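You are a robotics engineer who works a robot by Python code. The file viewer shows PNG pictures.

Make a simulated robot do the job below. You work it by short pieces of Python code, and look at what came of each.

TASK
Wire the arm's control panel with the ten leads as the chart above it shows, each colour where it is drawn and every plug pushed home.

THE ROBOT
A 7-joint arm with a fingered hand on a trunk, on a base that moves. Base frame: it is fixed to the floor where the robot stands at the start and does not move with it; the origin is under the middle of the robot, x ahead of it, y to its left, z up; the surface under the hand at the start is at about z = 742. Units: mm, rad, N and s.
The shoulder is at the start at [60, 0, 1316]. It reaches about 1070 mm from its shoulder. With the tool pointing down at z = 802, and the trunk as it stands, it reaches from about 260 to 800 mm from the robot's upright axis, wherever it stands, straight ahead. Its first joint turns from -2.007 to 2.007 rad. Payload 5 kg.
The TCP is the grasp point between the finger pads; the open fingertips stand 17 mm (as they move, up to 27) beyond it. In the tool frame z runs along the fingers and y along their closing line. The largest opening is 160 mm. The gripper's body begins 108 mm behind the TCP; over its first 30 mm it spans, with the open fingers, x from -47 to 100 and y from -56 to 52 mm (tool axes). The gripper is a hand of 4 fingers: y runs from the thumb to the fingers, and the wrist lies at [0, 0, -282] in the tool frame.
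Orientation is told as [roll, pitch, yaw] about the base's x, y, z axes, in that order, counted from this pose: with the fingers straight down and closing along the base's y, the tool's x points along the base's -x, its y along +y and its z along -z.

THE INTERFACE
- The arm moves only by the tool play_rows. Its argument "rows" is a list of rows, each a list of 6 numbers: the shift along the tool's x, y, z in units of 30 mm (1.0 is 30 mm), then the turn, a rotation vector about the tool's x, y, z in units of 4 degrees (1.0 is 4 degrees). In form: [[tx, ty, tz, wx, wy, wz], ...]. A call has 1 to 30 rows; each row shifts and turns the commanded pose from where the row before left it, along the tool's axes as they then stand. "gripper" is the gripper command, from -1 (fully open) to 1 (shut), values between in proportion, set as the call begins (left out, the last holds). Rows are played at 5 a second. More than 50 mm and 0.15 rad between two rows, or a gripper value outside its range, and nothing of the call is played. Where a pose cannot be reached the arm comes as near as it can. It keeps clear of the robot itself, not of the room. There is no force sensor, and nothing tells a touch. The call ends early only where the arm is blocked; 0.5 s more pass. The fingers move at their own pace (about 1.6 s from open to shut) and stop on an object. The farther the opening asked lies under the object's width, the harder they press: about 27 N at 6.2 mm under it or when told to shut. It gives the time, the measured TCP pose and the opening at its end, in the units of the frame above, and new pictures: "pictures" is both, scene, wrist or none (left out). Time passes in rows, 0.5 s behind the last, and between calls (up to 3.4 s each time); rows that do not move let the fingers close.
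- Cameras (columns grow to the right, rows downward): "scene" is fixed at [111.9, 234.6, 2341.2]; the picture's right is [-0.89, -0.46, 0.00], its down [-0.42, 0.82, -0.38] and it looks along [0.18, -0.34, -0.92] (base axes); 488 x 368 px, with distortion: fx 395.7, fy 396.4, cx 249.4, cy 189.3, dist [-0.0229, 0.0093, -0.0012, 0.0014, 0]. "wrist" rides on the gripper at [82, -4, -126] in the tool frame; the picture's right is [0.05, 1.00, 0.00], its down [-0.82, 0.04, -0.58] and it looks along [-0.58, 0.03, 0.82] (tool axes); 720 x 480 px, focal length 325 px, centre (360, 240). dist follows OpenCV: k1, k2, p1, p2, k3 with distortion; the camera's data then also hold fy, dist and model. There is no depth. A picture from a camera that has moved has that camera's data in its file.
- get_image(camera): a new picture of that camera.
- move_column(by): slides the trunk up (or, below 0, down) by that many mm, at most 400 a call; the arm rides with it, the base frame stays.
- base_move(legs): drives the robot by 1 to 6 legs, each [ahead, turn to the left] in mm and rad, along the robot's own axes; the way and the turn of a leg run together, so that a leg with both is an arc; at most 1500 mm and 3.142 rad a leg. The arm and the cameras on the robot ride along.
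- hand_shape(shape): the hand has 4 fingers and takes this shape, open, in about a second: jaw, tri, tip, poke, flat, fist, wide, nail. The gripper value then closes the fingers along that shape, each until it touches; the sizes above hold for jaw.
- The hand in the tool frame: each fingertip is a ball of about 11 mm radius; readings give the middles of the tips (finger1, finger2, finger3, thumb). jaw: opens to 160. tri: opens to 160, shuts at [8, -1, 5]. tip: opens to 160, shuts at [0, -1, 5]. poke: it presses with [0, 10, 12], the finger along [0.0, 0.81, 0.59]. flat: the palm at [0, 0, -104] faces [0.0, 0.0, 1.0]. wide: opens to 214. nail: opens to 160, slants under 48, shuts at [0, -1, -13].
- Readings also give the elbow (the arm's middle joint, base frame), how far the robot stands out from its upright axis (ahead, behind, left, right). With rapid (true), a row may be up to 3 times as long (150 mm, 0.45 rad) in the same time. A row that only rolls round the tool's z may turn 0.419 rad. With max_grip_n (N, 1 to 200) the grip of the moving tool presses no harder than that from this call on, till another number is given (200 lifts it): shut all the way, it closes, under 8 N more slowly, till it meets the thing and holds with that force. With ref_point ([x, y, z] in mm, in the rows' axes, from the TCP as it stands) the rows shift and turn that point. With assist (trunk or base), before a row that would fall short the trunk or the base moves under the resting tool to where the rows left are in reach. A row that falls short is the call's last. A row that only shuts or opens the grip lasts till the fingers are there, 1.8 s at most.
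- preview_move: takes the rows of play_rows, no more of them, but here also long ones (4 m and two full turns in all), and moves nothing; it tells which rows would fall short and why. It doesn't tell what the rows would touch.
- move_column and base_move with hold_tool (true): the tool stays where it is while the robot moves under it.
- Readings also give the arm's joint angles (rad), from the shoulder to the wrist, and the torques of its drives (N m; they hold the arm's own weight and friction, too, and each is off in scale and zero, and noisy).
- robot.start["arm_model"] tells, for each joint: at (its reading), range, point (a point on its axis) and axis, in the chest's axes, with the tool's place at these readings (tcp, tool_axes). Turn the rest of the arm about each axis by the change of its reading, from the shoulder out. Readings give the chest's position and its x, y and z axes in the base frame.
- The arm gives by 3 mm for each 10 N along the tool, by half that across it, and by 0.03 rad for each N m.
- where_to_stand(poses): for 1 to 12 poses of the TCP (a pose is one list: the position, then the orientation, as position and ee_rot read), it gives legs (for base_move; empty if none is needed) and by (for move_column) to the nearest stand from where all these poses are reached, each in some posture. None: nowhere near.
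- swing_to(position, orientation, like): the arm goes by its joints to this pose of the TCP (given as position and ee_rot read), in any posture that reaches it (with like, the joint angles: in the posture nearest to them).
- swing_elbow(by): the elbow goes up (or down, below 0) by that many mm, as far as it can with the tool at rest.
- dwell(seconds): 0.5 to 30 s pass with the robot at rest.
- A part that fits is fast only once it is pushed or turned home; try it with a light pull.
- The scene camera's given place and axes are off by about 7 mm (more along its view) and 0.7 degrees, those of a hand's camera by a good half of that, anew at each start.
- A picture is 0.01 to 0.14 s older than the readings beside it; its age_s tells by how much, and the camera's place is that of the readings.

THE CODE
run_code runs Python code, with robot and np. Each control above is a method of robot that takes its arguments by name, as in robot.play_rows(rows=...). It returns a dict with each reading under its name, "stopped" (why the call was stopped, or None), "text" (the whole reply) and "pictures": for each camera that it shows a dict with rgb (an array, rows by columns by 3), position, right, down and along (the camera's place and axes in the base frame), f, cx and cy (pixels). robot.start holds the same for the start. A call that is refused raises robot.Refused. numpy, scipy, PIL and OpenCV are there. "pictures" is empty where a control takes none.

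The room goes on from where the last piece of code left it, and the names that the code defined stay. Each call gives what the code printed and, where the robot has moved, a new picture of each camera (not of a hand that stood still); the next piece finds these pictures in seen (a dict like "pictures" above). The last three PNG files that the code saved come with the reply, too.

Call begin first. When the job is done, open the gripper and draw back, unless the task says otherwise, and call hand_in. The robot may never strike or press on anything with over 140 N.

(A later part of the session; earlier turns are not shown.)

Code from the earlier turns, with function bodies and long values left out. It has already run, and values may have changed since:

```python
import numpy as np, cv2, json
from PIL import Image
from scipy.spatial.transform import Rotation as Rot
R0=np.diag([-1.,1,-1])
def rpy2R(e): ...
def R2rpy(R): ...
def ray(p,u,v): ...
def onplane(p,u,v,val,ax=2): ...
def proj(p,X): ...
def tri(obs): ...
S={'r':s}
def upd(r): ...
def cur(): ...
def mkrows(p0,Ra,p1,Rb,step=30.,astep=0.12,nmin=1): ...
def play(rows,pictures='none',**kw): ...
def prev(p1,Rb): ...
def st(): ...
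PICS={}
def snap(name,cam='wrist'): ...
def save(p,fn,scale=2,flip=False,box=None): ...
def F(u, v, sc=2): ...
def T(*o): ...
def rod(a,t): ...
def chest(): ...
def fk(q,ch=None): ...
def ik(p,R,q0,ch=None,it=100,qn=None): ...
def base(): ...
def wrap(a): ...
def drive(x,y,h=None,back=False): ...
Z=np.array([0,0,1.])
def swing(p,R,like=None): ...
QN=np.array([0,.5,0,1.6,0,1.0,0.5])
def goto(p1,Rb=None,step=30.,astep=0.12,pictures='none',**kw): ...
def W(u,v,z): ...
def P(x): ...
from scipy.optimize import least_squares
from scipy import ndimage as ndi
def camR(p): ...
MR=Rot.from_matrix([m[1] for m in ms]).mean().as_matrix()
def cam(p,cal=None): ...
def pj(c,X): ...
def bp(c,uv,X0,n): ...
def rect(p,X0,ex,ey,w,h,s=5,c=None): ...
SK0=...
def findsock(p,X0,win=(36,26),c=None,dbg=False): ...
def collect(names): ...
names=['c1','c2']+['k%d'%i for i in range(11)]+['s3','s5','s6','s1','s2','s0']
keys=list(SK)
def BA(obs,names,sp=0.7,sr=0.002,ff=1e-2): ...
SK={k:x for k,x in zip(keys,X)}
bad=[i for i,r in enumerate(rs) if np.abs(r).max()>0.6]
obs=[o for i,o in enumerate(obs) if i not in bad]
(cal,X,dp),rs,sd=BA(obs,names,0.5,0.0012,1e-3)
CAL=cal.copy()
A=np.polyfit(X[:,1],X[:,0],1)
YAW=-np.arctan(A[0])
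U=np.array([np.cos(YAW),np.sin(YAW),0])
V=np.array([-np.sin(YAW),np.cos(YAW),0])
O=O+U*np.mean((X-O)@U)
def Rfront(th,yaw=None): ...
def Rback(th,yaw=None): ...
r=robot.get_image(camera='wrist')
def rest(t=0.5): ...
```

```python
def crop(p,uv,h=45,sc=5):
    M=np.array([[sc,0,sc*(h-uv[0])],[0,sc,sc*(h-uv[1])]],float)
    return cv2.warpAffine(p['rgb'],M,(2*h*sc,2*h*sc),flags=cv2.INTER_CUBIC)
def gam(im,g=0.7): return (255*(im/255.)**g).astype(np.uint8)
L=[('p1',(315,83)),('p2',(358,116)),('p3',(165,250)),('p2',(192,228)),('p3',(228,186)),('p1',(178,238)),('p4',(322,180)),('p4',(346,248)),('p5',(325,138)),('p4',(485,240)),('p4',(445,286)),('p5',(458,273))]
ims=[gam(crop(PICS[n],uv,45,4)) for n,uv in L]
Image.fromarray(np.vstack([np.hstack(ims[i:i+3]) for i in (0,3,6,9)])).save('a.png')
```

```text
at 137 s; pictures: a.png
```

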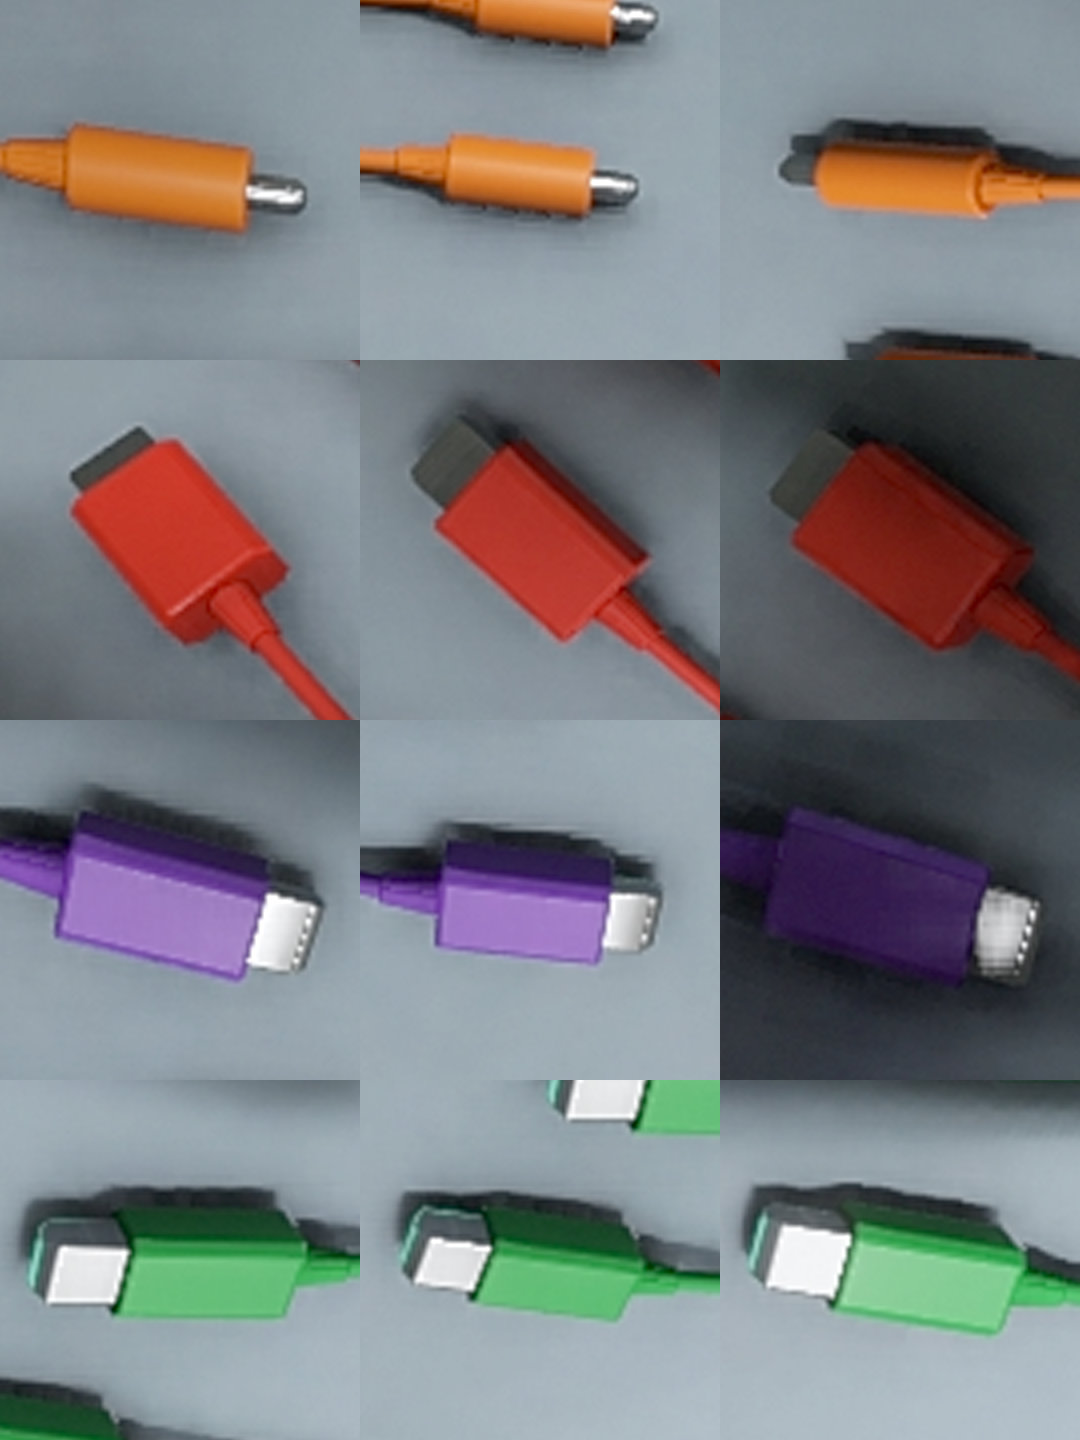

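```python
HUE={'orange':(1.0,0.42,0.08),'red':(1.0,0.12,0.1),'purple':(0.55,0.2,0.9),'green':(0.15,0.9,0.25),'yellow':(1.0,0.8,0.1)}
def chroma(p,col):
    key='ch_'+col
    if key not in p:
        im=p['rgb'].astype(np.float32); h=np.array(HUE[col],np.float32); h=h-h.mean(); h/=np.linalg.norm(h)
        p[key]=im@h
    return p[key]
def bodypts(kind,L,Wd,H,ch=0.9):
    # plug frame: x along the plug toward its tip, origin at the body's front face centre
    if kind=='cyl':
        t=np.linspace(0,2*np.pi,32,endpoint=False)
        ring=lambda x,r: np.c_[np.full(32,x),r*np.cos(t),r*np.sin(t)]
        return np.vstack([ring(0,Wd/2-.4),ring(-.4,Wd/2),ring(-L+.4,Wd/2),ring(-L,Wd/2-.4)])
    o=[]
    for x,sx in ((0,1),(-L,-1)):
        for sy in(1,-1):
            for sz in(1,-1):
                o+=[(x,sy*(Wd/2-ch),sz*(H/2-ch)),(x-sx*ch*.5,sy*Wd/2,sz*(H/2-ch)),(x-sx*ch*.5,sy*(Wd/2-ch),sz*H/2)]
    return np.array(o)
def hullsamples(c,pos,R,pts,step=1.5):
    q=pj(c,pos+pts@R.T); idx=cv2.convexHull(q.astype(np.float32),returnPoints=False)[:,0]
    cen=q[idx].mean(0); out=[]
    for a,b in zip(idx,np.roll(idx,-1)):
        d=q[b]-q[a]; l=np.linalg.norm(d)
        if l<1.0: continue
        n=np.array([d[1],-d[0]])/l
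        if n@(q[a]-cen)<0: n=-n
        k=max(1,int(l/step))
        for t in (np.arange(k)+.5)/k: out.append((a,b,t,*n))
    out=np.array(out); a=out[:,0].astype(int);b=out[:,1].astype(int);t=out[:,2:3]
    return a,b,t,out[:,3:5],q[a]*(1-t)+q[b]*t
def edges(chm,xy,n,rng=4):
    ts=np.arange(-rng-2,rng+2.01,.25)
    m=(xy[:,None,:]+ts[None,:,None]*n[:,None,:]).astype(np.float32)
    pr=cv2.remap(chm,m[...,0],m[...,1],cv2.INTER_CUBIC)
    g=-ndi.gaussian_filter1d(pr,3,axis=1,order=1)*4
    # weigh: prefer an edge that drops to no colour at all
    outer=np.roll(pr,-8,1); inner=np.roll(pr,8,1)
    sc=g*np.clip(1-np.maximum(outer,0)/np.maximum(inner,1)*1.5,0,1)/np.maximum(inner,12)**.7
    sc[:,:8]=0;sc[:,-8:]=0
    j=sc.argmax(1); i=np.arange(len(j)); j=np.clip(j,1,len(ts)-2)
    for _ in range(3):
        j=np.clip(j+np.where(g[i,j+1]>g[i,j],1,np.where(g[i,j-1]>g[i,j],-1,0)),1,len(ts)-2)
    den=g[i,j-1]-2*g[i,j]+g[i,j+1]; off=np.where(den<-1e-6,.5*(g[i,j-1]-g[i,j+1])/np.minimum(den,-1e-6),0)
    ok=(g[i,j]>3)&(outer[i,j]<0.4*inner[i,j])&(inner[i,j]>10)&(j>8)&(j<len(ts)-9)
    return xy+(ts[j]+np.clip(off,-1,1)*.25)[:,None]*n,ok
def fitplug(views,col,model,x0,prior=None,rngs=(6,4,3,2,2),use=None):
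    # model(x)->(pos,R,pts); views: list of (pic,cam)
    x=np.array(x0,float)
    for rng in rngs:
        D=[];pos,R,pts=model(x)
        for p,c in views:
            a,b,t,n,xy=hullsamples(c,pos,R,pts); e,ok=edges(chroma(p,col),xy,n,rng)
            if use is not None: ok&=use(pts[a]*(1-t)+pts[b]*t,xy)
            D.append((c,a[ok],b[ok],t[ok],n[ok],e[ok]))
        def res(x):
            pos,R,pts=model(x);r=[]
            for c,a,b,t,n,e in D:
                q=pj(c,pos+pts@R.T); r.append(((q[a]*(1-t)+q[b]*t-e)*n).sum(1)/0.5)
            if prior is not None: r.append(prior(x))
            return np.concatenate(r)
        o=least_squares(res,x,loss='cauchy',f_scale=max(1,rng/2),x_scale='jac'); x=o.x
    ne=sum(len(d[1]) for d in D)
    return x,dict(n=ne,med=float(np.median(np.abs(o.fun[:ne])))*.5 if ne else 9,D=D,sd=np.sqrt(np.diag(np.linalg.pinv(o.jac.T@o.jac))))
def overlay(p,c,pos,R,pts,h=45,sc=4,extra=None,E=None,g=0.7):
    q=pj(c,pos+pts@R.T); uv=q.mean(0); im=gam(crop(p,uv,h,sc),g).copy()
    f=lambda q:((q-uv+h)*sc*16).astype(np.int32)
    cv2.polylines(im,[cv2.convexHull(f(q))],True,(255,255,0),1,cv2.LINE_AA,4)
    for e in (extra or []):
        cv2.polylines(im,[cv2.convexHull(f(pj(c,e)))],True,(0,255,255),1,cv2.LINE_AA,4)
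    if E is not None:
        for e in f(E): cv2.circle(im,tuple(int(v) for v in e),16,(255,255,255),-1,cv2.LINE_AA,4)
    return im
def Rp(yaw,pitch=0,roll=0): return Rot.from_euler('ZYX',[yaw,-pitch,roll]).as_matrix()
def tile(ims,n,fn):
    ims=list(ims)
    while len(ims)%n: ims.append(ims[0]*0)
    Image.fromarray(np.vstack([np.hstack(ims[i:i+n]) for i in range(0,len(ims),n)])).save(fn)
ims=[]
for col,kind,vs,fr,re,d0 in [('orange','cyl',['p1','p2','k7','k9'],(323,156),(279,152),(27,13,13)),('red','box',['p2','p3','p1','k9'],(178,211),(203,243),(30,21,11)),('purple','box',['p4','p5','s5'],(366,249),(325,245),(28,19,10)),('green','box',['p4','p5','s5','s6'],(473,242),(513,242),(27,16,12))]:
    c=cam(PICS[vs[0]]); a=bp(c,fr,Z*749,Z); b=bp(c,re,Z*749,Z)
    x0=[*a,np.arctan2(*(a-b)[1::-1]),0,*d0]
    model=lambda x:(x[:3],Rp(x[3],x[4]),bodypts(kind,*x[5:8]))
    views=[(PICS[n],cam(PICS[n])) for n in vs]
    x,inf=fitplug(views,col,model,x0,lambda x:np.r_[(x[5:8]-d0)/5,x[4]/.1,(x[2]-749)/5])
    print(col,P(x[:3]),np.degrees(x[3:5]),x[5:],inf['n'],inf['med'],inf['sd'])
    ims+=[overlay(p,c,*model(x),E=d[5]) for (p,c),d in zip(views[:3],inf['D'])]
tile(ims,3,'a.png')
```

```text
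orange [-106.42  291.41  743.48] [-101.27   -2.05] [28.06 11.89 13.  ] 238 0.1805414447315956 [0.14 0.17 0.29 0.01 0.02 0.24 0.06 5.  ]
red [-199.86  416.31  744.4 ] [37.74 -0.39] [27.58 19.58 10.68] 297 0.19355909066555882 [0.08 0.08 0.23 0.01 0.01 0.13 0.1  0.24]
purple [-355.28  -68.17  747.42] [-102.46    0.15] [27.95 16.44 10.18] 199 0.12000323938685876 [0.14 0.11 0.29 0.01 0.02 0.18 0.16 0.31]
green [-342.77 -142.05  746.86] [85.47 -0.87] [22.41 14.77 12.13] 181 0.10310016020044489 [0.16 0.14 0.31 0.01 0.02 0.17 0.14 0.3 ]
at 137 s; pictures: a.png
```

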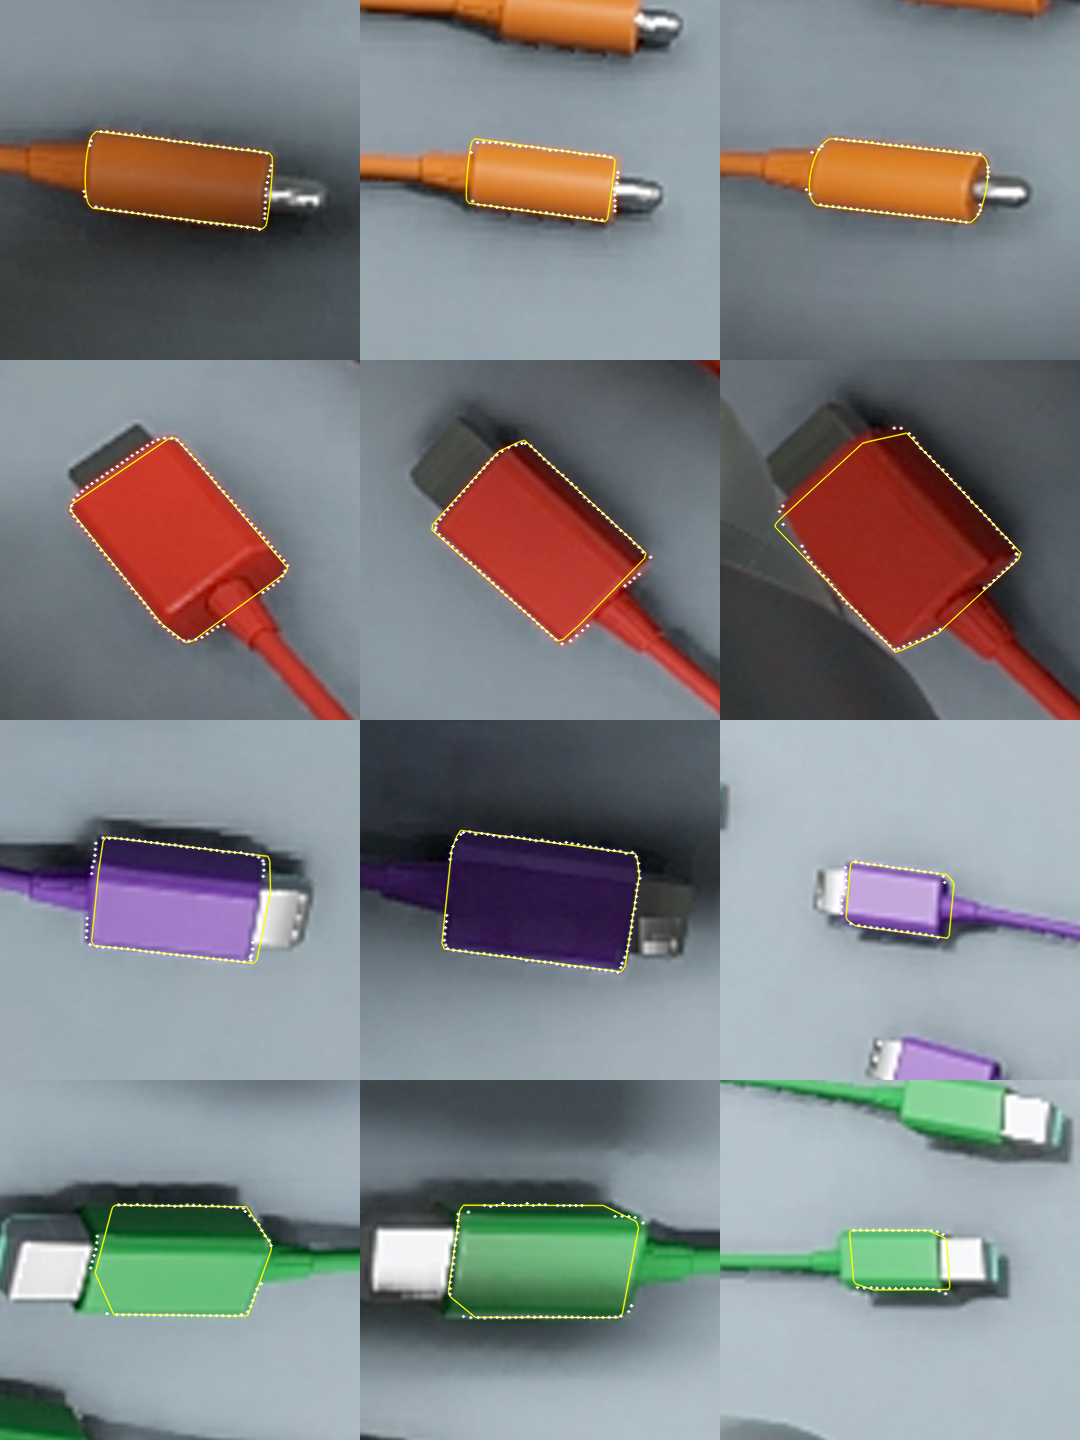

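```python
TH=np.radians(38);PHI=np.radians(3.5)
PC=np.array([0,-1,4.8])
def Rg(yaw,th=None,phi=None,front=False):
    th=TH if th is None else th; phi=PHI if phi is None else phi
    return (Rfront if front else Rback)(th,yaw)@Rot.from_euler('x',-phi).as_matrix()
def tips():
    p,R=cur(); return p+np.array(S['r']['fingertips'])@R.T
def gopen(w): return 1-w/80.
goto(W(-200,-200,900),Rfront(0.2));st()
upd(robot.hand_shape(shape='tip')); play([[0]*6],gripper=gopen(24))
for p,R in [(W(-150,-200,760),Rg(YAW)),(W(-20,-410,790),Rg(YAW)),(W(-20,-410,915),Rg(YAW)),(W(-20,0,790),Rg(YAW)),(W(-20,360,790),Rg(YAW)),(W(-20,360,915),Rg(YAW)),(W(-400,-440,755),Rg(YAW+np.pi))]:
    q,e=ik(p,R,QN,qn=QN*[1,1,1,1,1,1,-1]);print(q,round(e,3),fk(q)[2][3])
print(prev(W(-200,-200,900),Rg(YAW+np.pi/2,0.2)));print(prev(W(-200,-200,900),Rg(YAW-np.pi/2,0.2)))
```

```text
pos [364.5, -453.3, 903.1] rot [0.0, 0.201, 3.017] open 213.7 q [-0.157, 0.522, -0.663, 1.997, 0.496, 0.744, 0.428] t 139.7
[ 0.49  0.8  -0.01  2.12 -0.66 -0.58 -1.08] 0.0 [ 138.72 -380.05 1356.26]
[ 1.14  1.23  0.77  1.33 -0.55  0.4  -2.25] 0.0 [  28.8  -553.18 1218.09]
[ 1.14  1.    0.76  1.36 -0.39  0.55 -2.34] 0.0 [  18.19 -521.54 1300.74]
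[-0.07  0.82 -0.1   1.89 -0.37 -0.3  -1.01] 0.0 [ 197.47 -224.96 1350.59]
[-0.89  1.05 -0.42  1.47 -0.32  0.15 -0.58] 0.0 [ 154.39   27.79 1277.01]
[-0.78  0.8  -0.26  1.5  -0.59  0.37 -0.59] 0.0 [ 134.3   -27.48 1358.42]
[ 0.28  1.21 -0.68  1.43 -0.19  1.33  0.34] 0.0 [ 222.85 -372.8  1222.35]
every row is in reach
fingertips at the last pose, as now bent (base frame): [[237.0, -470.0, 915.0], [343.0, -449.0, 894.0], [246.0, -411.0, 925.0], [388.0, -455.0, 894.0]]
every row is in reach
fingertips at the last pose, as now bent (base frame): [[491.0, -436.0, 915.0], [385.0, -456.0, 894.0], [481.0, -494.0, 925.0], [339.0, -450.0, 893.0]]
at 144 s; pictures: scene, wrist
```

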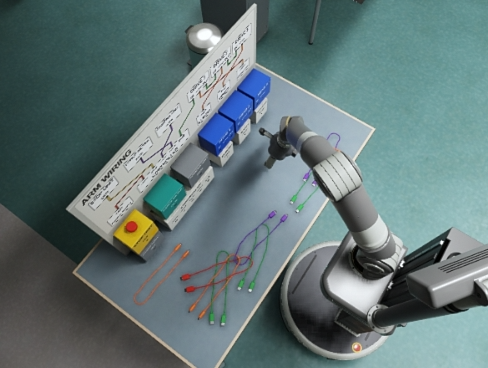

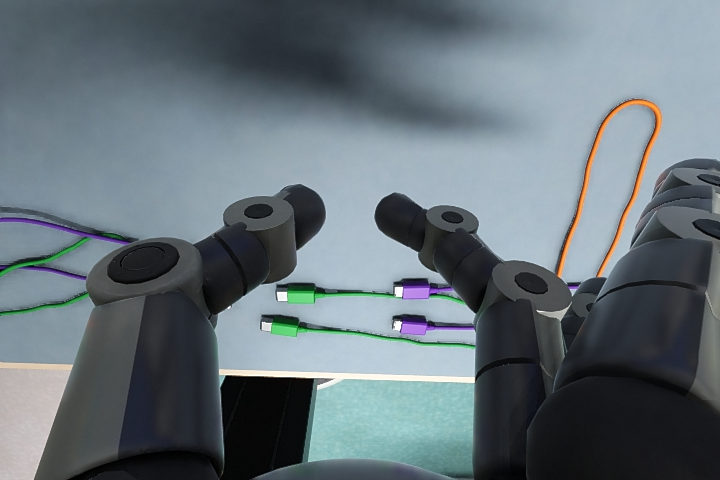

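```python
def path(poses,step=30.,astep=0.12,**kw):
    p0,Ra=cur(); rows=[]
    for p,R in poses:
        rows+=mkrows(p0,Ra,p,R,step,astep); p0,Ra=np.array(p,float),R
    r=None
    for i in range(0,len(rows),30):
        r=play(rows[i:i+30],**kw)
        if r['stopped'] or 'short' in r['text']: print(r['text']); raise RuntimeError('short')
    p,R=cur(); e=np.linalg.norm(p-p0); a=Rot.from_matrix(R.T@Ra).magnitude()
    if e>8 or a>0.04: print(r['text']); raise RuntimeError('short')
    return r
upd(robot.move_column(by=180,hold_tool=True));st()
path([(W(-200,-200,900),Rg(YAW-np.pi/2,0.3)),(W(-170,-200,850),Rg(YAW))]);st()
R=Rg(YAW); goto(W(-150,-200,765)-R@PC,R); rest(); goto(W(-150,-200,765)-R@PC,R);st();print(tips())
for i in range(14):
    p,Rc=cur(); r=play([list(Rc.T@np.array([0,0,-1.2])/30)+[0,0,0]])
    t=tips(); print(i,r['position'][2],t[:,2],r['joint torques'][:6],r['opening'])
    if t[[1,3],2].min()<750.5: break
save(snap('t'),'a.png',2,True)
```

```text
pos [366.8, -452.9, 902.1] rot [0.005, 0.202, 3.015] open 24.2 q [0.147, 0.845, -0.288, 1.967, 0.984, 0.361, 0.138] t 147.1
pos [391.1, -457.0, 850.5] rot [0.062, -0.665, -0.138] open 24.2 q [0.213, 1.066, -0.311, 2.068, -0.475, -0.93, -0.883] t 153.1
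pos [408.5, -459.6, 768.5] rot [0.059, -0.661, -0.127] open 24.2 q [0.222, 1.279, -0.276, 1.876, -0.405, -0.93, -0.908] t 155.4
[[ 387.32 -332.38  767.53]
 [ 414.27 -437.74  764.86]
 [ 434.13 -337.16  804.45]
 [ 407.94 -484.07  764.09]]
0 766.3 [765.33 762.66 802.25 761.89] [1.41, -24.48, -2.95, -2.69, 0.5, -1.04] 24.2
1 765.7 [764.73 762.06 801.65 761.29] [1.32, -24.89, -2.7, -3.09, 0.55, -1.03] 24.2
2 765.0 [764.03 761.36 800.95 760.59] [1.22, -25.14, -2.65, -3.01, 0.52, -1.07] 24.2
3 763.6 [762.63 759.96 799.55 759.19] [1.43, -24.94, -2.64, -2.67, 0.49, -1.06] 24.2
4 763.6 [762.53 759.94 799.45 759.35] [1.31, -25.05, -2.61, -2.35, 0.53, -1.04] 23.8
5 763.4 [762.33 759.74 799.25 759.15] [0.7, -23.19, -2.39, -2.7, 0.38, -0.8] 23.8
6 763.2 [761.68 759.45 798.55 759.04] [0.26, -21.78, -1.95, -1.12, 0.03, -0.49] 24.3
7 761.5 [759.5  757.72 796.61 757.8 ] [0.71, -21.34, -2.45, -1.11, 0.19, -0.12] 24.7
8 761.6 [759.47 757.8  796.62 757.8 ] [0.39, -19.57, -1.8, -0.71, 0.02, -0.06] 24.0
9 761.5 [759.04 757.65 796.24 757.76] [0.2, -17.67, -1.42, -0.64, -0.15, 0.29] 24.1
10 761.8 [759.09 757.9  796.23 758.11] [0.62, -16.79, -1.06, -0.85, -0.23, 0.59] 23.0
11 761.5 [758.39 757.55 795.67 757.88] [0.15, -16.27, -1.05, -0.29, -0.2, 0.84] 23.9
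12 761.4 [758.02 757.42 795.4  757.82] [0.11, -15.03, -1.34, 0.09, -0.23, 1.06] 23.9
13 761.2 [757.63 757.19 795.   757.66] [0.4, -14.29, -1.09, 0.71, -0.33, 1.29] 24.6
at 162 s; pictures: scene, wrist, a.png
```

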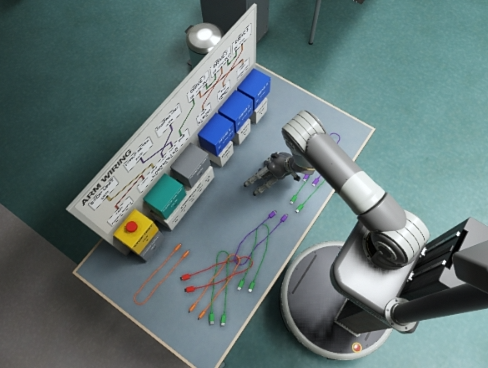

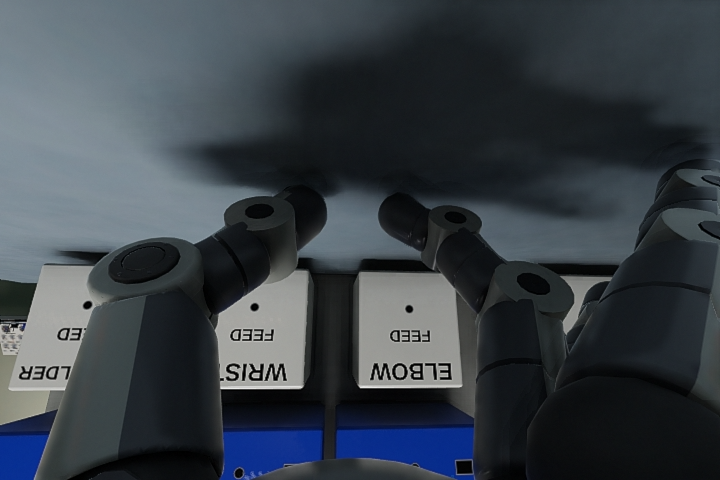

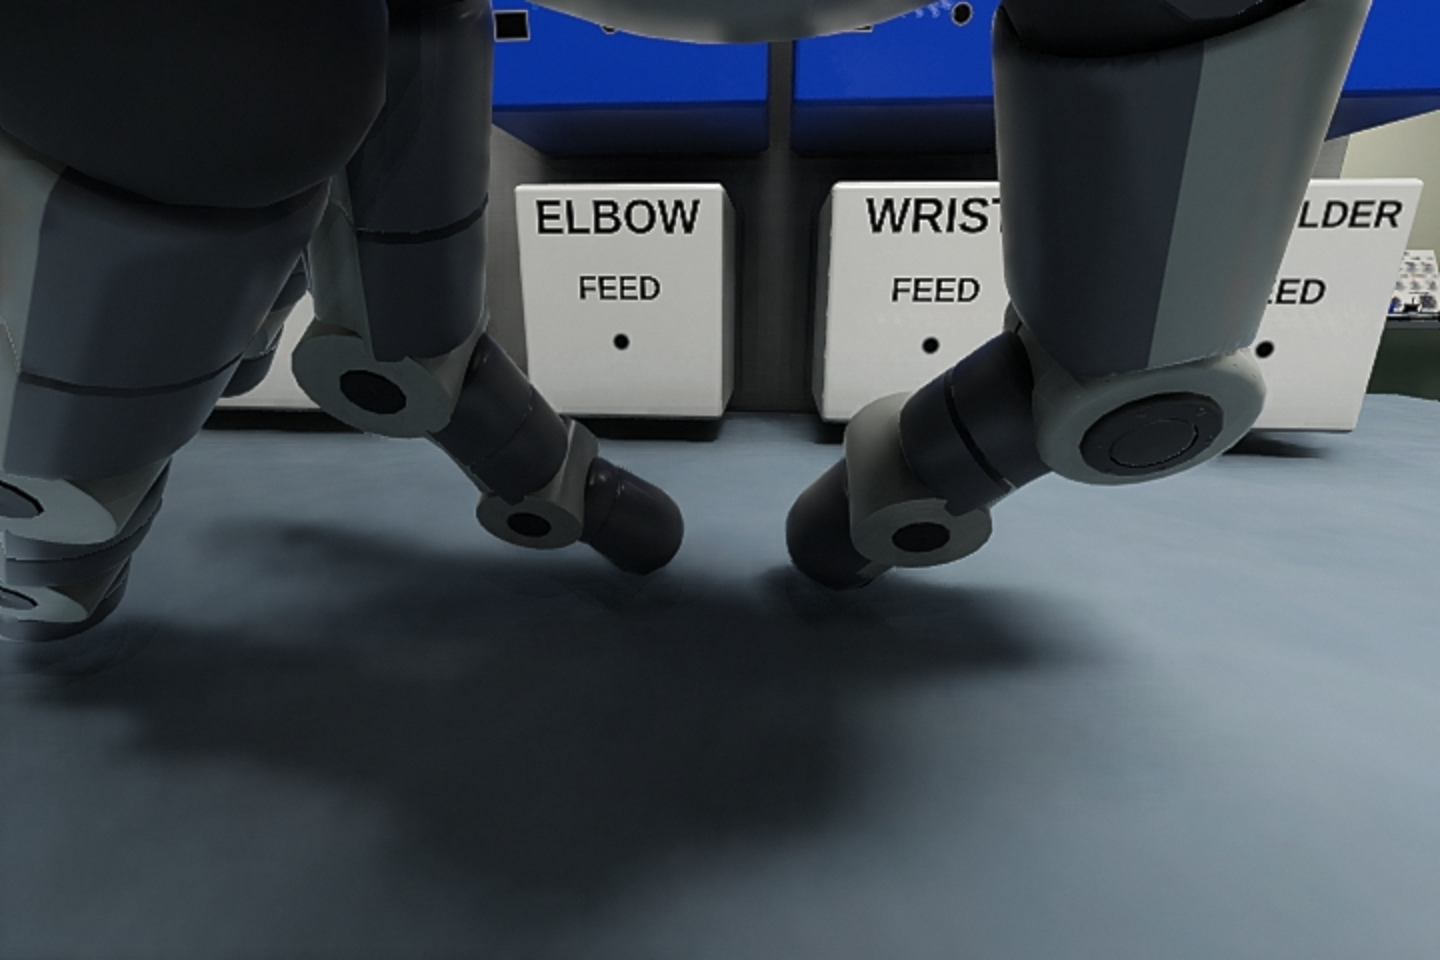

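```python
p,Rc=cur(); play([list(Rc.T@np.array([0,0,15])/30)+[0,0,0]]*2); st()
SKG=dict(stop=(360,911),force=(190,911),camd=(30,911),psu=(360,788),pw=(220,788),cs=(165,788),cc=(110,788),cf=(55,788),bus=(0,788),d1i=(-100,911),d1m=(-140,911),d1o=(-180,911),d2i=(-235,911),d2m=(-275,911),d2o=(-315,911),d3i=(-370,911),d3m=(-410,911),elb=(-140,788),wr=(-275,788),sh=(-410,788))
SK={k:W(0,v+0.05,z) for k,(v,z) in SKG.items()}
pt=PICS['t'];c=cam(pt);print(P(c[0]))
for k in ['elb','wr','sh']:
    r=findsock(pt,SK[k]); print(k,None if r is None else P(r[1]))
print('board foot',P(bp(c,F(770,412),W(89,0,0),U)),'box bottom',P(bp(c,F(620,417),W(0,0,0),U)))
# finger geometry in the tool frame
ct=(pt['R'].T@(c[0]-pt['tcp']),pt['R'].T@c[1],c[2]);print(ct[0],ct[1])
ft=np.array([[0,22.5,5.5],[0,-24.4,3.6]])
im=cv2.resize(gam(pt['rgb'][150:330,190:530],.5),None,fx=4,fy=4,interpolation=cv2.INTER_CUBIC)
for f in ft:
    q=pj(ct,f); d=np.linalg.norm(f-ct[0]); cv2.circle(im,(int((q[0]-190+.5)*4),int((q[1]-150+.5)*4)),int(11/d*325*4),(255,255,0),1)
Image.fromarray(im[::-1,::-1]).save('a.png')
im=cv2.resize(gam(PICS['hnail']['rgb'][150:330,190:530],.5),None,fx=4,fy=4,interpolation=cv2.INTER_CUBIC);Image.fromarray(im[::-1,::-1]).save('b.png')
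```

```text
pos [409.8, -461.1, 780.6] rot [0.058, -0.659, -0.126] open 23.7 q [0.222, 1.243, -0.281, 1.904, -0.422, -0.923, -0.902] t 163.0
[-291.86 -207.96  809.26]
elb [   0.   -139.55  787.73]
wr [  -0.   -274.98  788.05]
sh [  -0.   -410.57  788.38]
board foot [  89.   -206.72  741.49] box bottom [   0.   -137.96  753.39]
[  78.22   -0.63 -123.56] [[ 0.05 -0.81 -0.58]
 [ 1.    0.05  0.03]
 [ 0.   -0.58  0.81]]
at 163 s; pictures: scene, wrist, a.png, b.png
```

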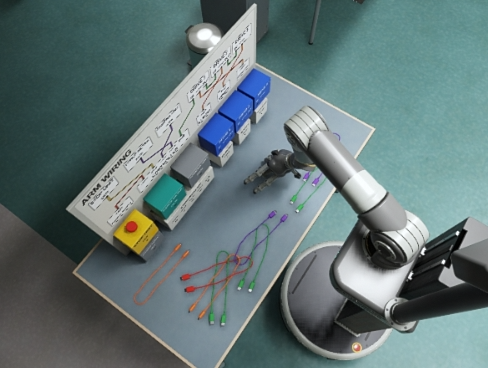

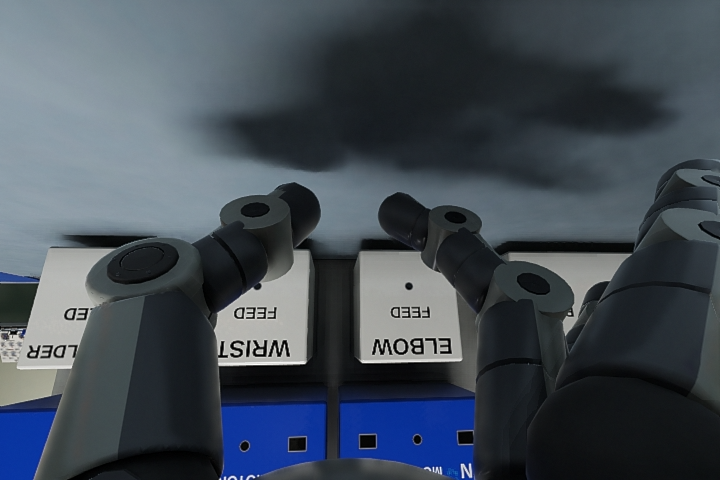

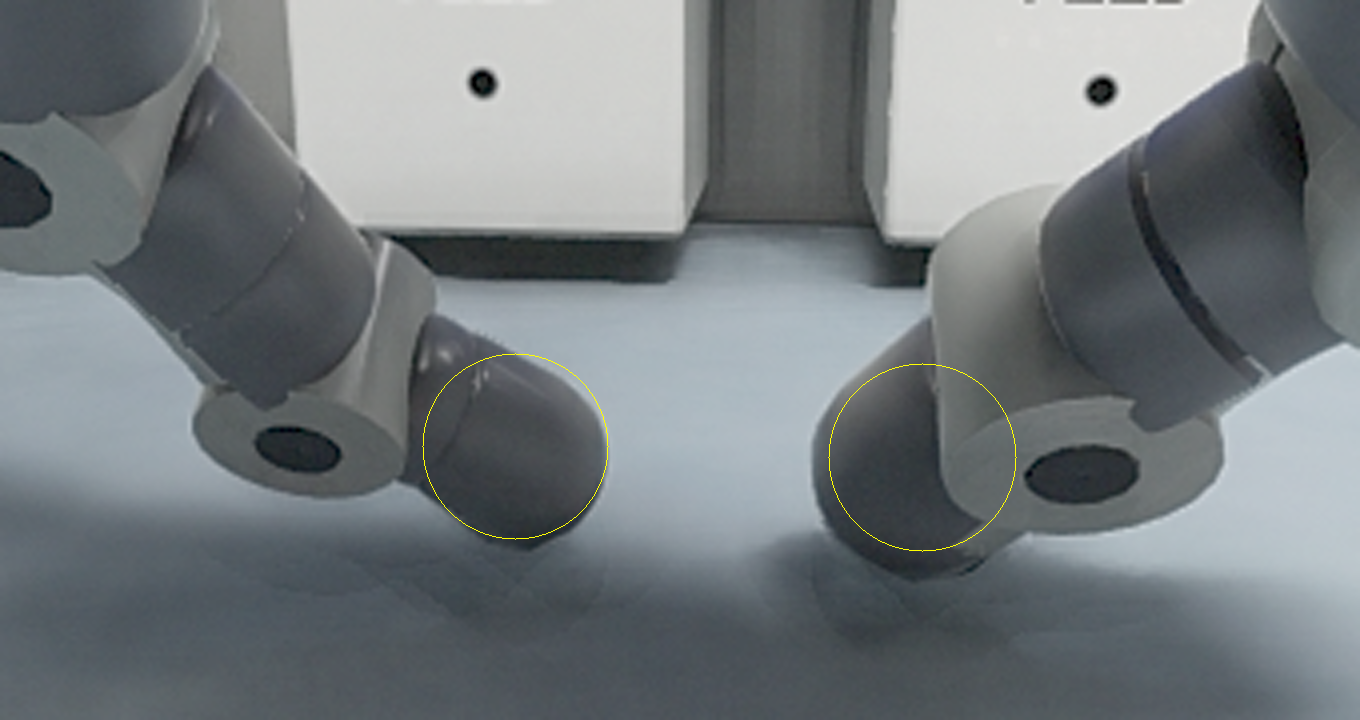

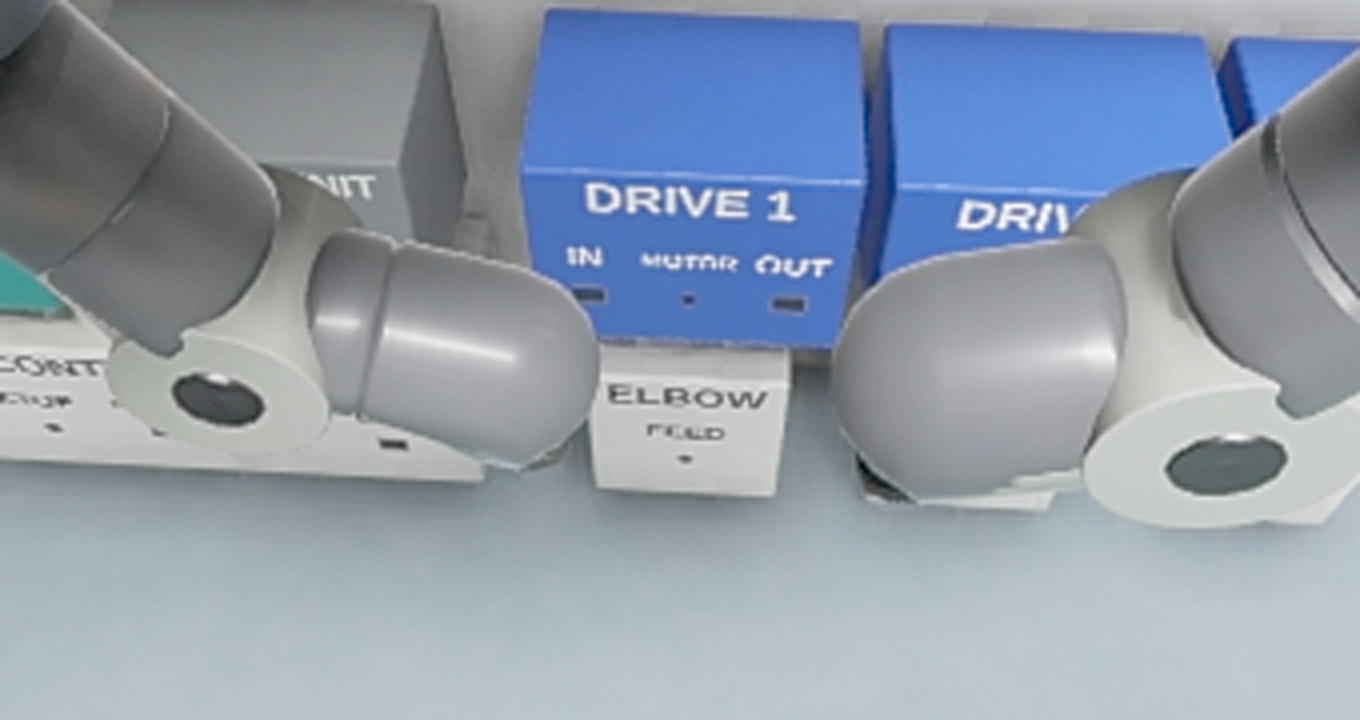

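```python
ZT=741.7
DIM={'orange':('cyl',28,12,12,9),'yellow':('cyl',28,12,12,14),'red':('box',28,20,10.5,9),'purple':('box',28,16.4,10,9),'green':('box',28,15,12,12)}
ms=[(p['R'].T@(p['position']-p['tcp']),p['R'].T@camR(p)) for n,p in PICS.items() if 'tcp' in p and n[0] in 'kp' and n[:3]!='pan']
MT=np.mean([m[0] for m in ms],0); MR=Rot.from_matrix([m[1] for m in ms]).mean().as_matrix()
CT=(MT+MR@CAL[:3],MR@Rot.from_rotvec(CAL[3:6]).as_matrix(),325.1*(1+CAL[6])); print(MT,CT)
def BP(col): d=DIM[col]; return bodypts(d[0],*d[1:4])
def fit_table(pics,col,pos,yaw,zs=0.8,ps=0.03,rngs=(8,6,4,3,2,2),show=None):
    pts=BP(col); z0=ZT+DIM[col][3]/2; x0=np.array([pos[0],pos[1],z0,yaw,0,0])
    model=lambda x:(x[:3],Rp(x[3],x[4],x[5]),pts)
    views=[(p,cam(p)) for p in pics]
    use=lambda X,xy:~((X[:,0]<-27)&(np.abs(X[:,1])<4))&~((X[:,0]>-1)&(np.abs(X[:,1])<DIM[col][2]/2-1.5)&(col=='green'))
    x,inf=fitplug(views,col,model,x0,lambda x:np.r_[(x[2]-z0)/zs*3,x[4]/ps*3,x[5]/ps*3,(x[:2]-x0[:2])/20],rngs,use)
    print('plug',col,'P',P(x[:3]),'yaw',round(np.degrees(wrap(x[3]-YAW)),1),'pitch,roll',np.degrees(x[4:6]),'n',inf['n'],'med',round(inf['med'],2))
    if show: tile([overlay(p,c,*model(x),E=d[5]) for (p,c),d in zip(views,inf['D'])],len(views),show)
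    return x
def guess(p,fr,re,col):
    c=cam(p); z=Z*(ZT+DIM[col][3]/2); a=bp(c,fr,z,Z); b=bp(c,re,z,Z); return a,np.arctan2(*(a-b)[1::-1])
a,yw=guess(PICS['s6'],F(822,788),F(823,748),'orange'); xo1=fit_table([PICS['s6']],'orange',a,yw)
a,yw=guess(PICS['s6'],F(884,796),F(885,755),'orange'); xo2=fit_table([PICS['s6']],'orange',a,yw)
def grasp_pose(x,g=21,h=17.3,**kw):
    R=Rg(x[3],**kw); c=np.array([x[0],x[1],ZT+h])-g*np.array([np.cos(x[3]),np.sin(x[3]),0])
    return c-R@PC,R
pg,Rq=grasp_pose(xo2)
path([(W(-200,-250,900),Rg(YAW,0.4)),(W(-280,-380,900),Rg(YAW-np.pi/2,0.4)),(pg+Z*70,Rq)]);rest();st()
p1=snap('g1'); save(p1,'a.png',2,True)
xo2=fit_table([p1],'orange',xo2[:3],xo2[3],show='b.png')
```

```text
[  80.92   -5.19 -125.59] (array([  76.26,   -1.74, -122.99]), array([[ 0.06, -0.81, -0.58],
       [ 1.  ,  0.05,  0.03],
       [ 0.  , -0.58,  0.82]]), np.float64(324.9280913704203))
plug orange P [-417.34 -419.04  747.7 ] yaw 178.5 pitch,roll [-0.  0.] n 25 med 0.07
plug orange P [-420.46 -463.49  747.7 ] yaw 177.8 pitch,roll [-0. -0.] n 26 med 0.05
pos [134.9, -688.3, 833.0] rot [0.054, -0.667, 2.976] open 24.0 q [0.436, 1.417, -0.539, 1.175, -0.251, 1.33, 0.459] t 171.0
plug orange P [-421.52 -463.65  747.62] yaw 178.2 pitch,roll [-0.46 -0.02] n 72 med 0.09
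at 171 s; pictures: scene, wrist, a.png, b.png
```

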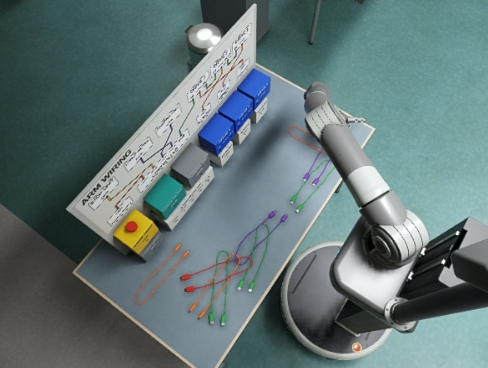

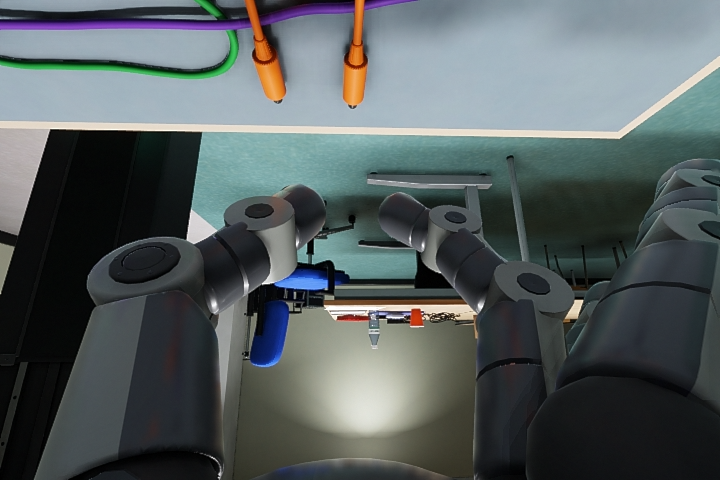

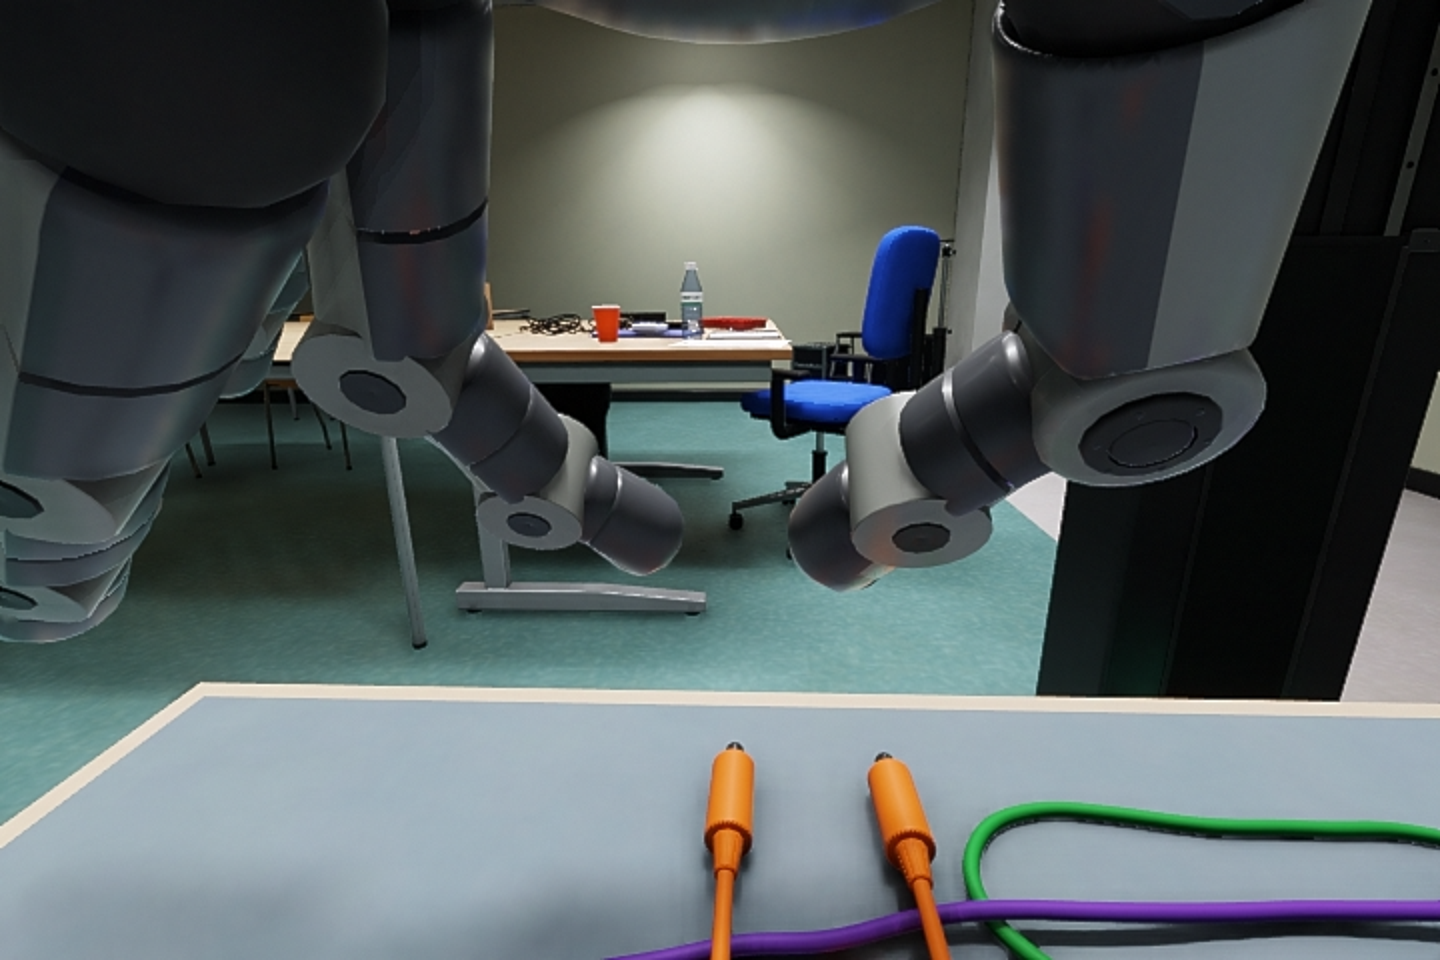

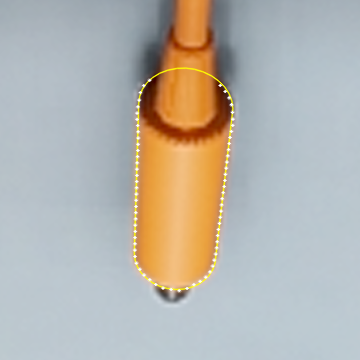

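```python
def rel(d,rv=(0,0,0),n=1,**kw):
    # shift (base axes) and turn (base axes) of the commanded pose, in n rows
    p,R=cur(); Rb=Rot.from_rotvec(rv).as_matrix()@R
    return play(mkrows(p,R,p+np.array(d,float),Rb,30,0.12,nmin=n),**kw)
pg,Rq=grasp_pose(xo2)
goto(pg+Z*12,Rq);rest();p2=snap('g2');st()
xo2=fit_table([p1,p2],'orange',xo2[:3],xo2[3],rngs=(4,3,2,2))
pg,Rq=grasp_pose(xo2)
goto(pg+Z*3,Rq);print(tips()[:,2],S['r']['joint torques'])
goto(pg,Rq);print(tips()[:,2],S['r']['joint torques'])
rel([0,0,-1.5]);print(tips()[:,2],S['r']['joint torques'],P(tips()[[1,3]].mean(0)))
ims=[crop(snap('g3'),(355,200),70,4)]
r=play([[0]*6],gripper=1,max_grip_n=8);print(r['opening'],r['fingertips'],tips()[:,2],r['joint torques'])
ims.append(crop(snap('g4'),(355,200),70,4))
tile([gam(i[::-1,::-1]) for i in ims],2,'a.png')
```

```text
pos [133.5, -690.9, 776.0] rot [0.063, -0.659, 2.976] open 24.0 q [0.463, 1.539, -0.524, 1.066, -0.229, 1.299, 0.501] t 172.3
plug orange P [-423.09 -463.72  746.08] yaw 178.2 pitch,roll [-0.09 -0.05] n 130 med 0.18
[764.22 761.23 801.15 759.94] [0.78, -29.48, -5.98, -5.34, -0.58, 0.24, 0.2]
[761.4  759.37 798.5  758.45] [1.55, -29.11, -6.44, -6.02, -0.78, 0.39, 0.18]
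[761.4  759.37 798.5  758.45] [1.35, -28.33, -5.81, -6.23, -0.47, 0.02, 0.21] [-401.25 -463.78  758.91]
3.6 [[30.0, 121.2, -11.8], [-0.2, 9.0, 5.5], [-30.1, 121.1, -10.6], [-0.1, -13.6, 3.9]] [758.51 758.88 794.65 759.13] [1.1, -28.62, -5.91, -5.62, -0.51, 0.07, 0.19]
at 175 s; pictures: scene, wrist, a.png
```

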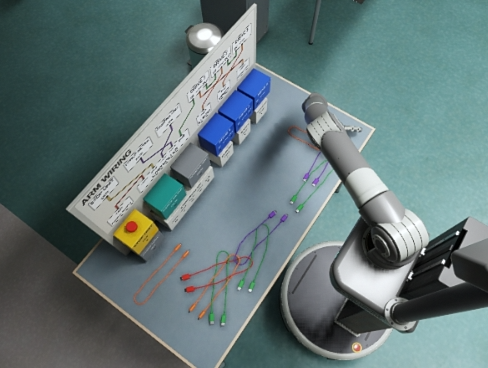

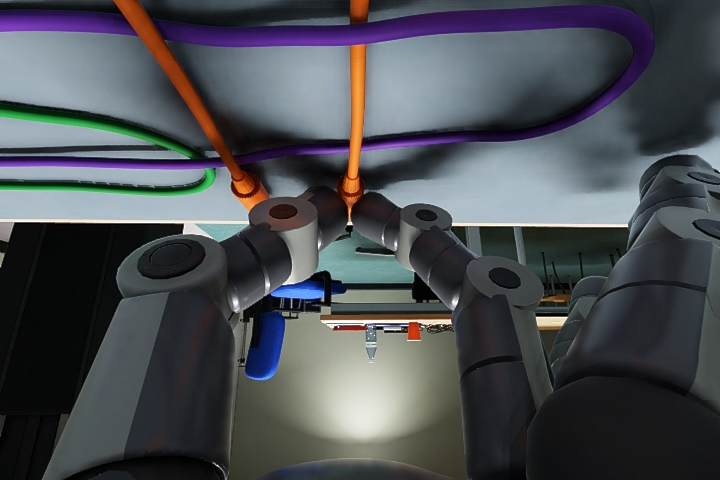

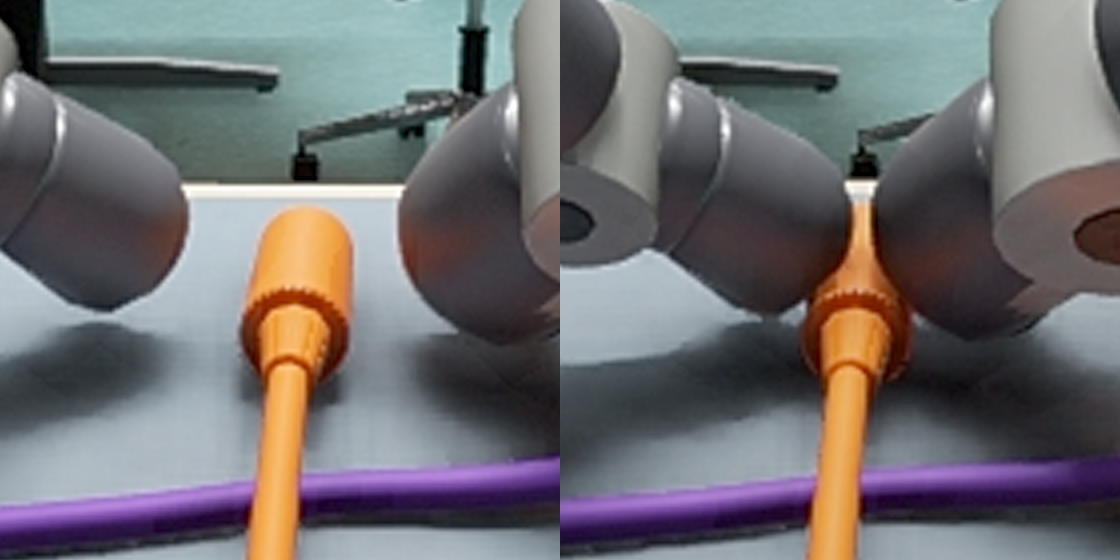

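```python
play([[0]*6],gripper=gopen(20))
def force():
    # rough outside force on the hand from the change of the joint torques
    r=S['r']; x,Rx,pts,axs=fk(r['joint angles']); J=np.cross(axs,x-pts)/1000
    return J,np.array(r['joint torques'])
J,t0=force()
for i in range(5):
    rel([0,0,-1.0]); J,t=force(); f=np.linalg.lstsq(J,t0-t,rcond=None)[0]; print(tips()[:,2],f)
    if f[2]>6: break
ims=[crop(snap('g3'),(355,200),70,4)]
r=play([[0]*6],gripper=1,max_grip_n=8);J,t=force();print(r['opening'],r['fingertips'],tips()[:,2],np.linalg.lstsq(J,t0-t,rcond=None)[0])
ims.append(crop(snap('g4'),(355,200),70,4))
tile([gam(i[::-1,::-1]) for i in ims],2,'a.png')
```

```text
[760.57 759.12 798.07 758.87] [ 0.43 -1.83 -0.04]
[760.54 759.12 798.08 758.87] [-0.43  0.48  4.63]
[760.24 758.99 797.79 758.8 ] [1.22 1.39 6.95]
0.0 [[29.6, 124.1, -13.7], [0.6, 10.9, 7.3], [-30.0, 124.4, -14.6], [-0.2, -16.6, 5.8]] [758.99 757.2  796.53 758.1 ] [ 0.96  9.23 12.2 ]
at 179 s; pictures: scene, wrist, a.png
```

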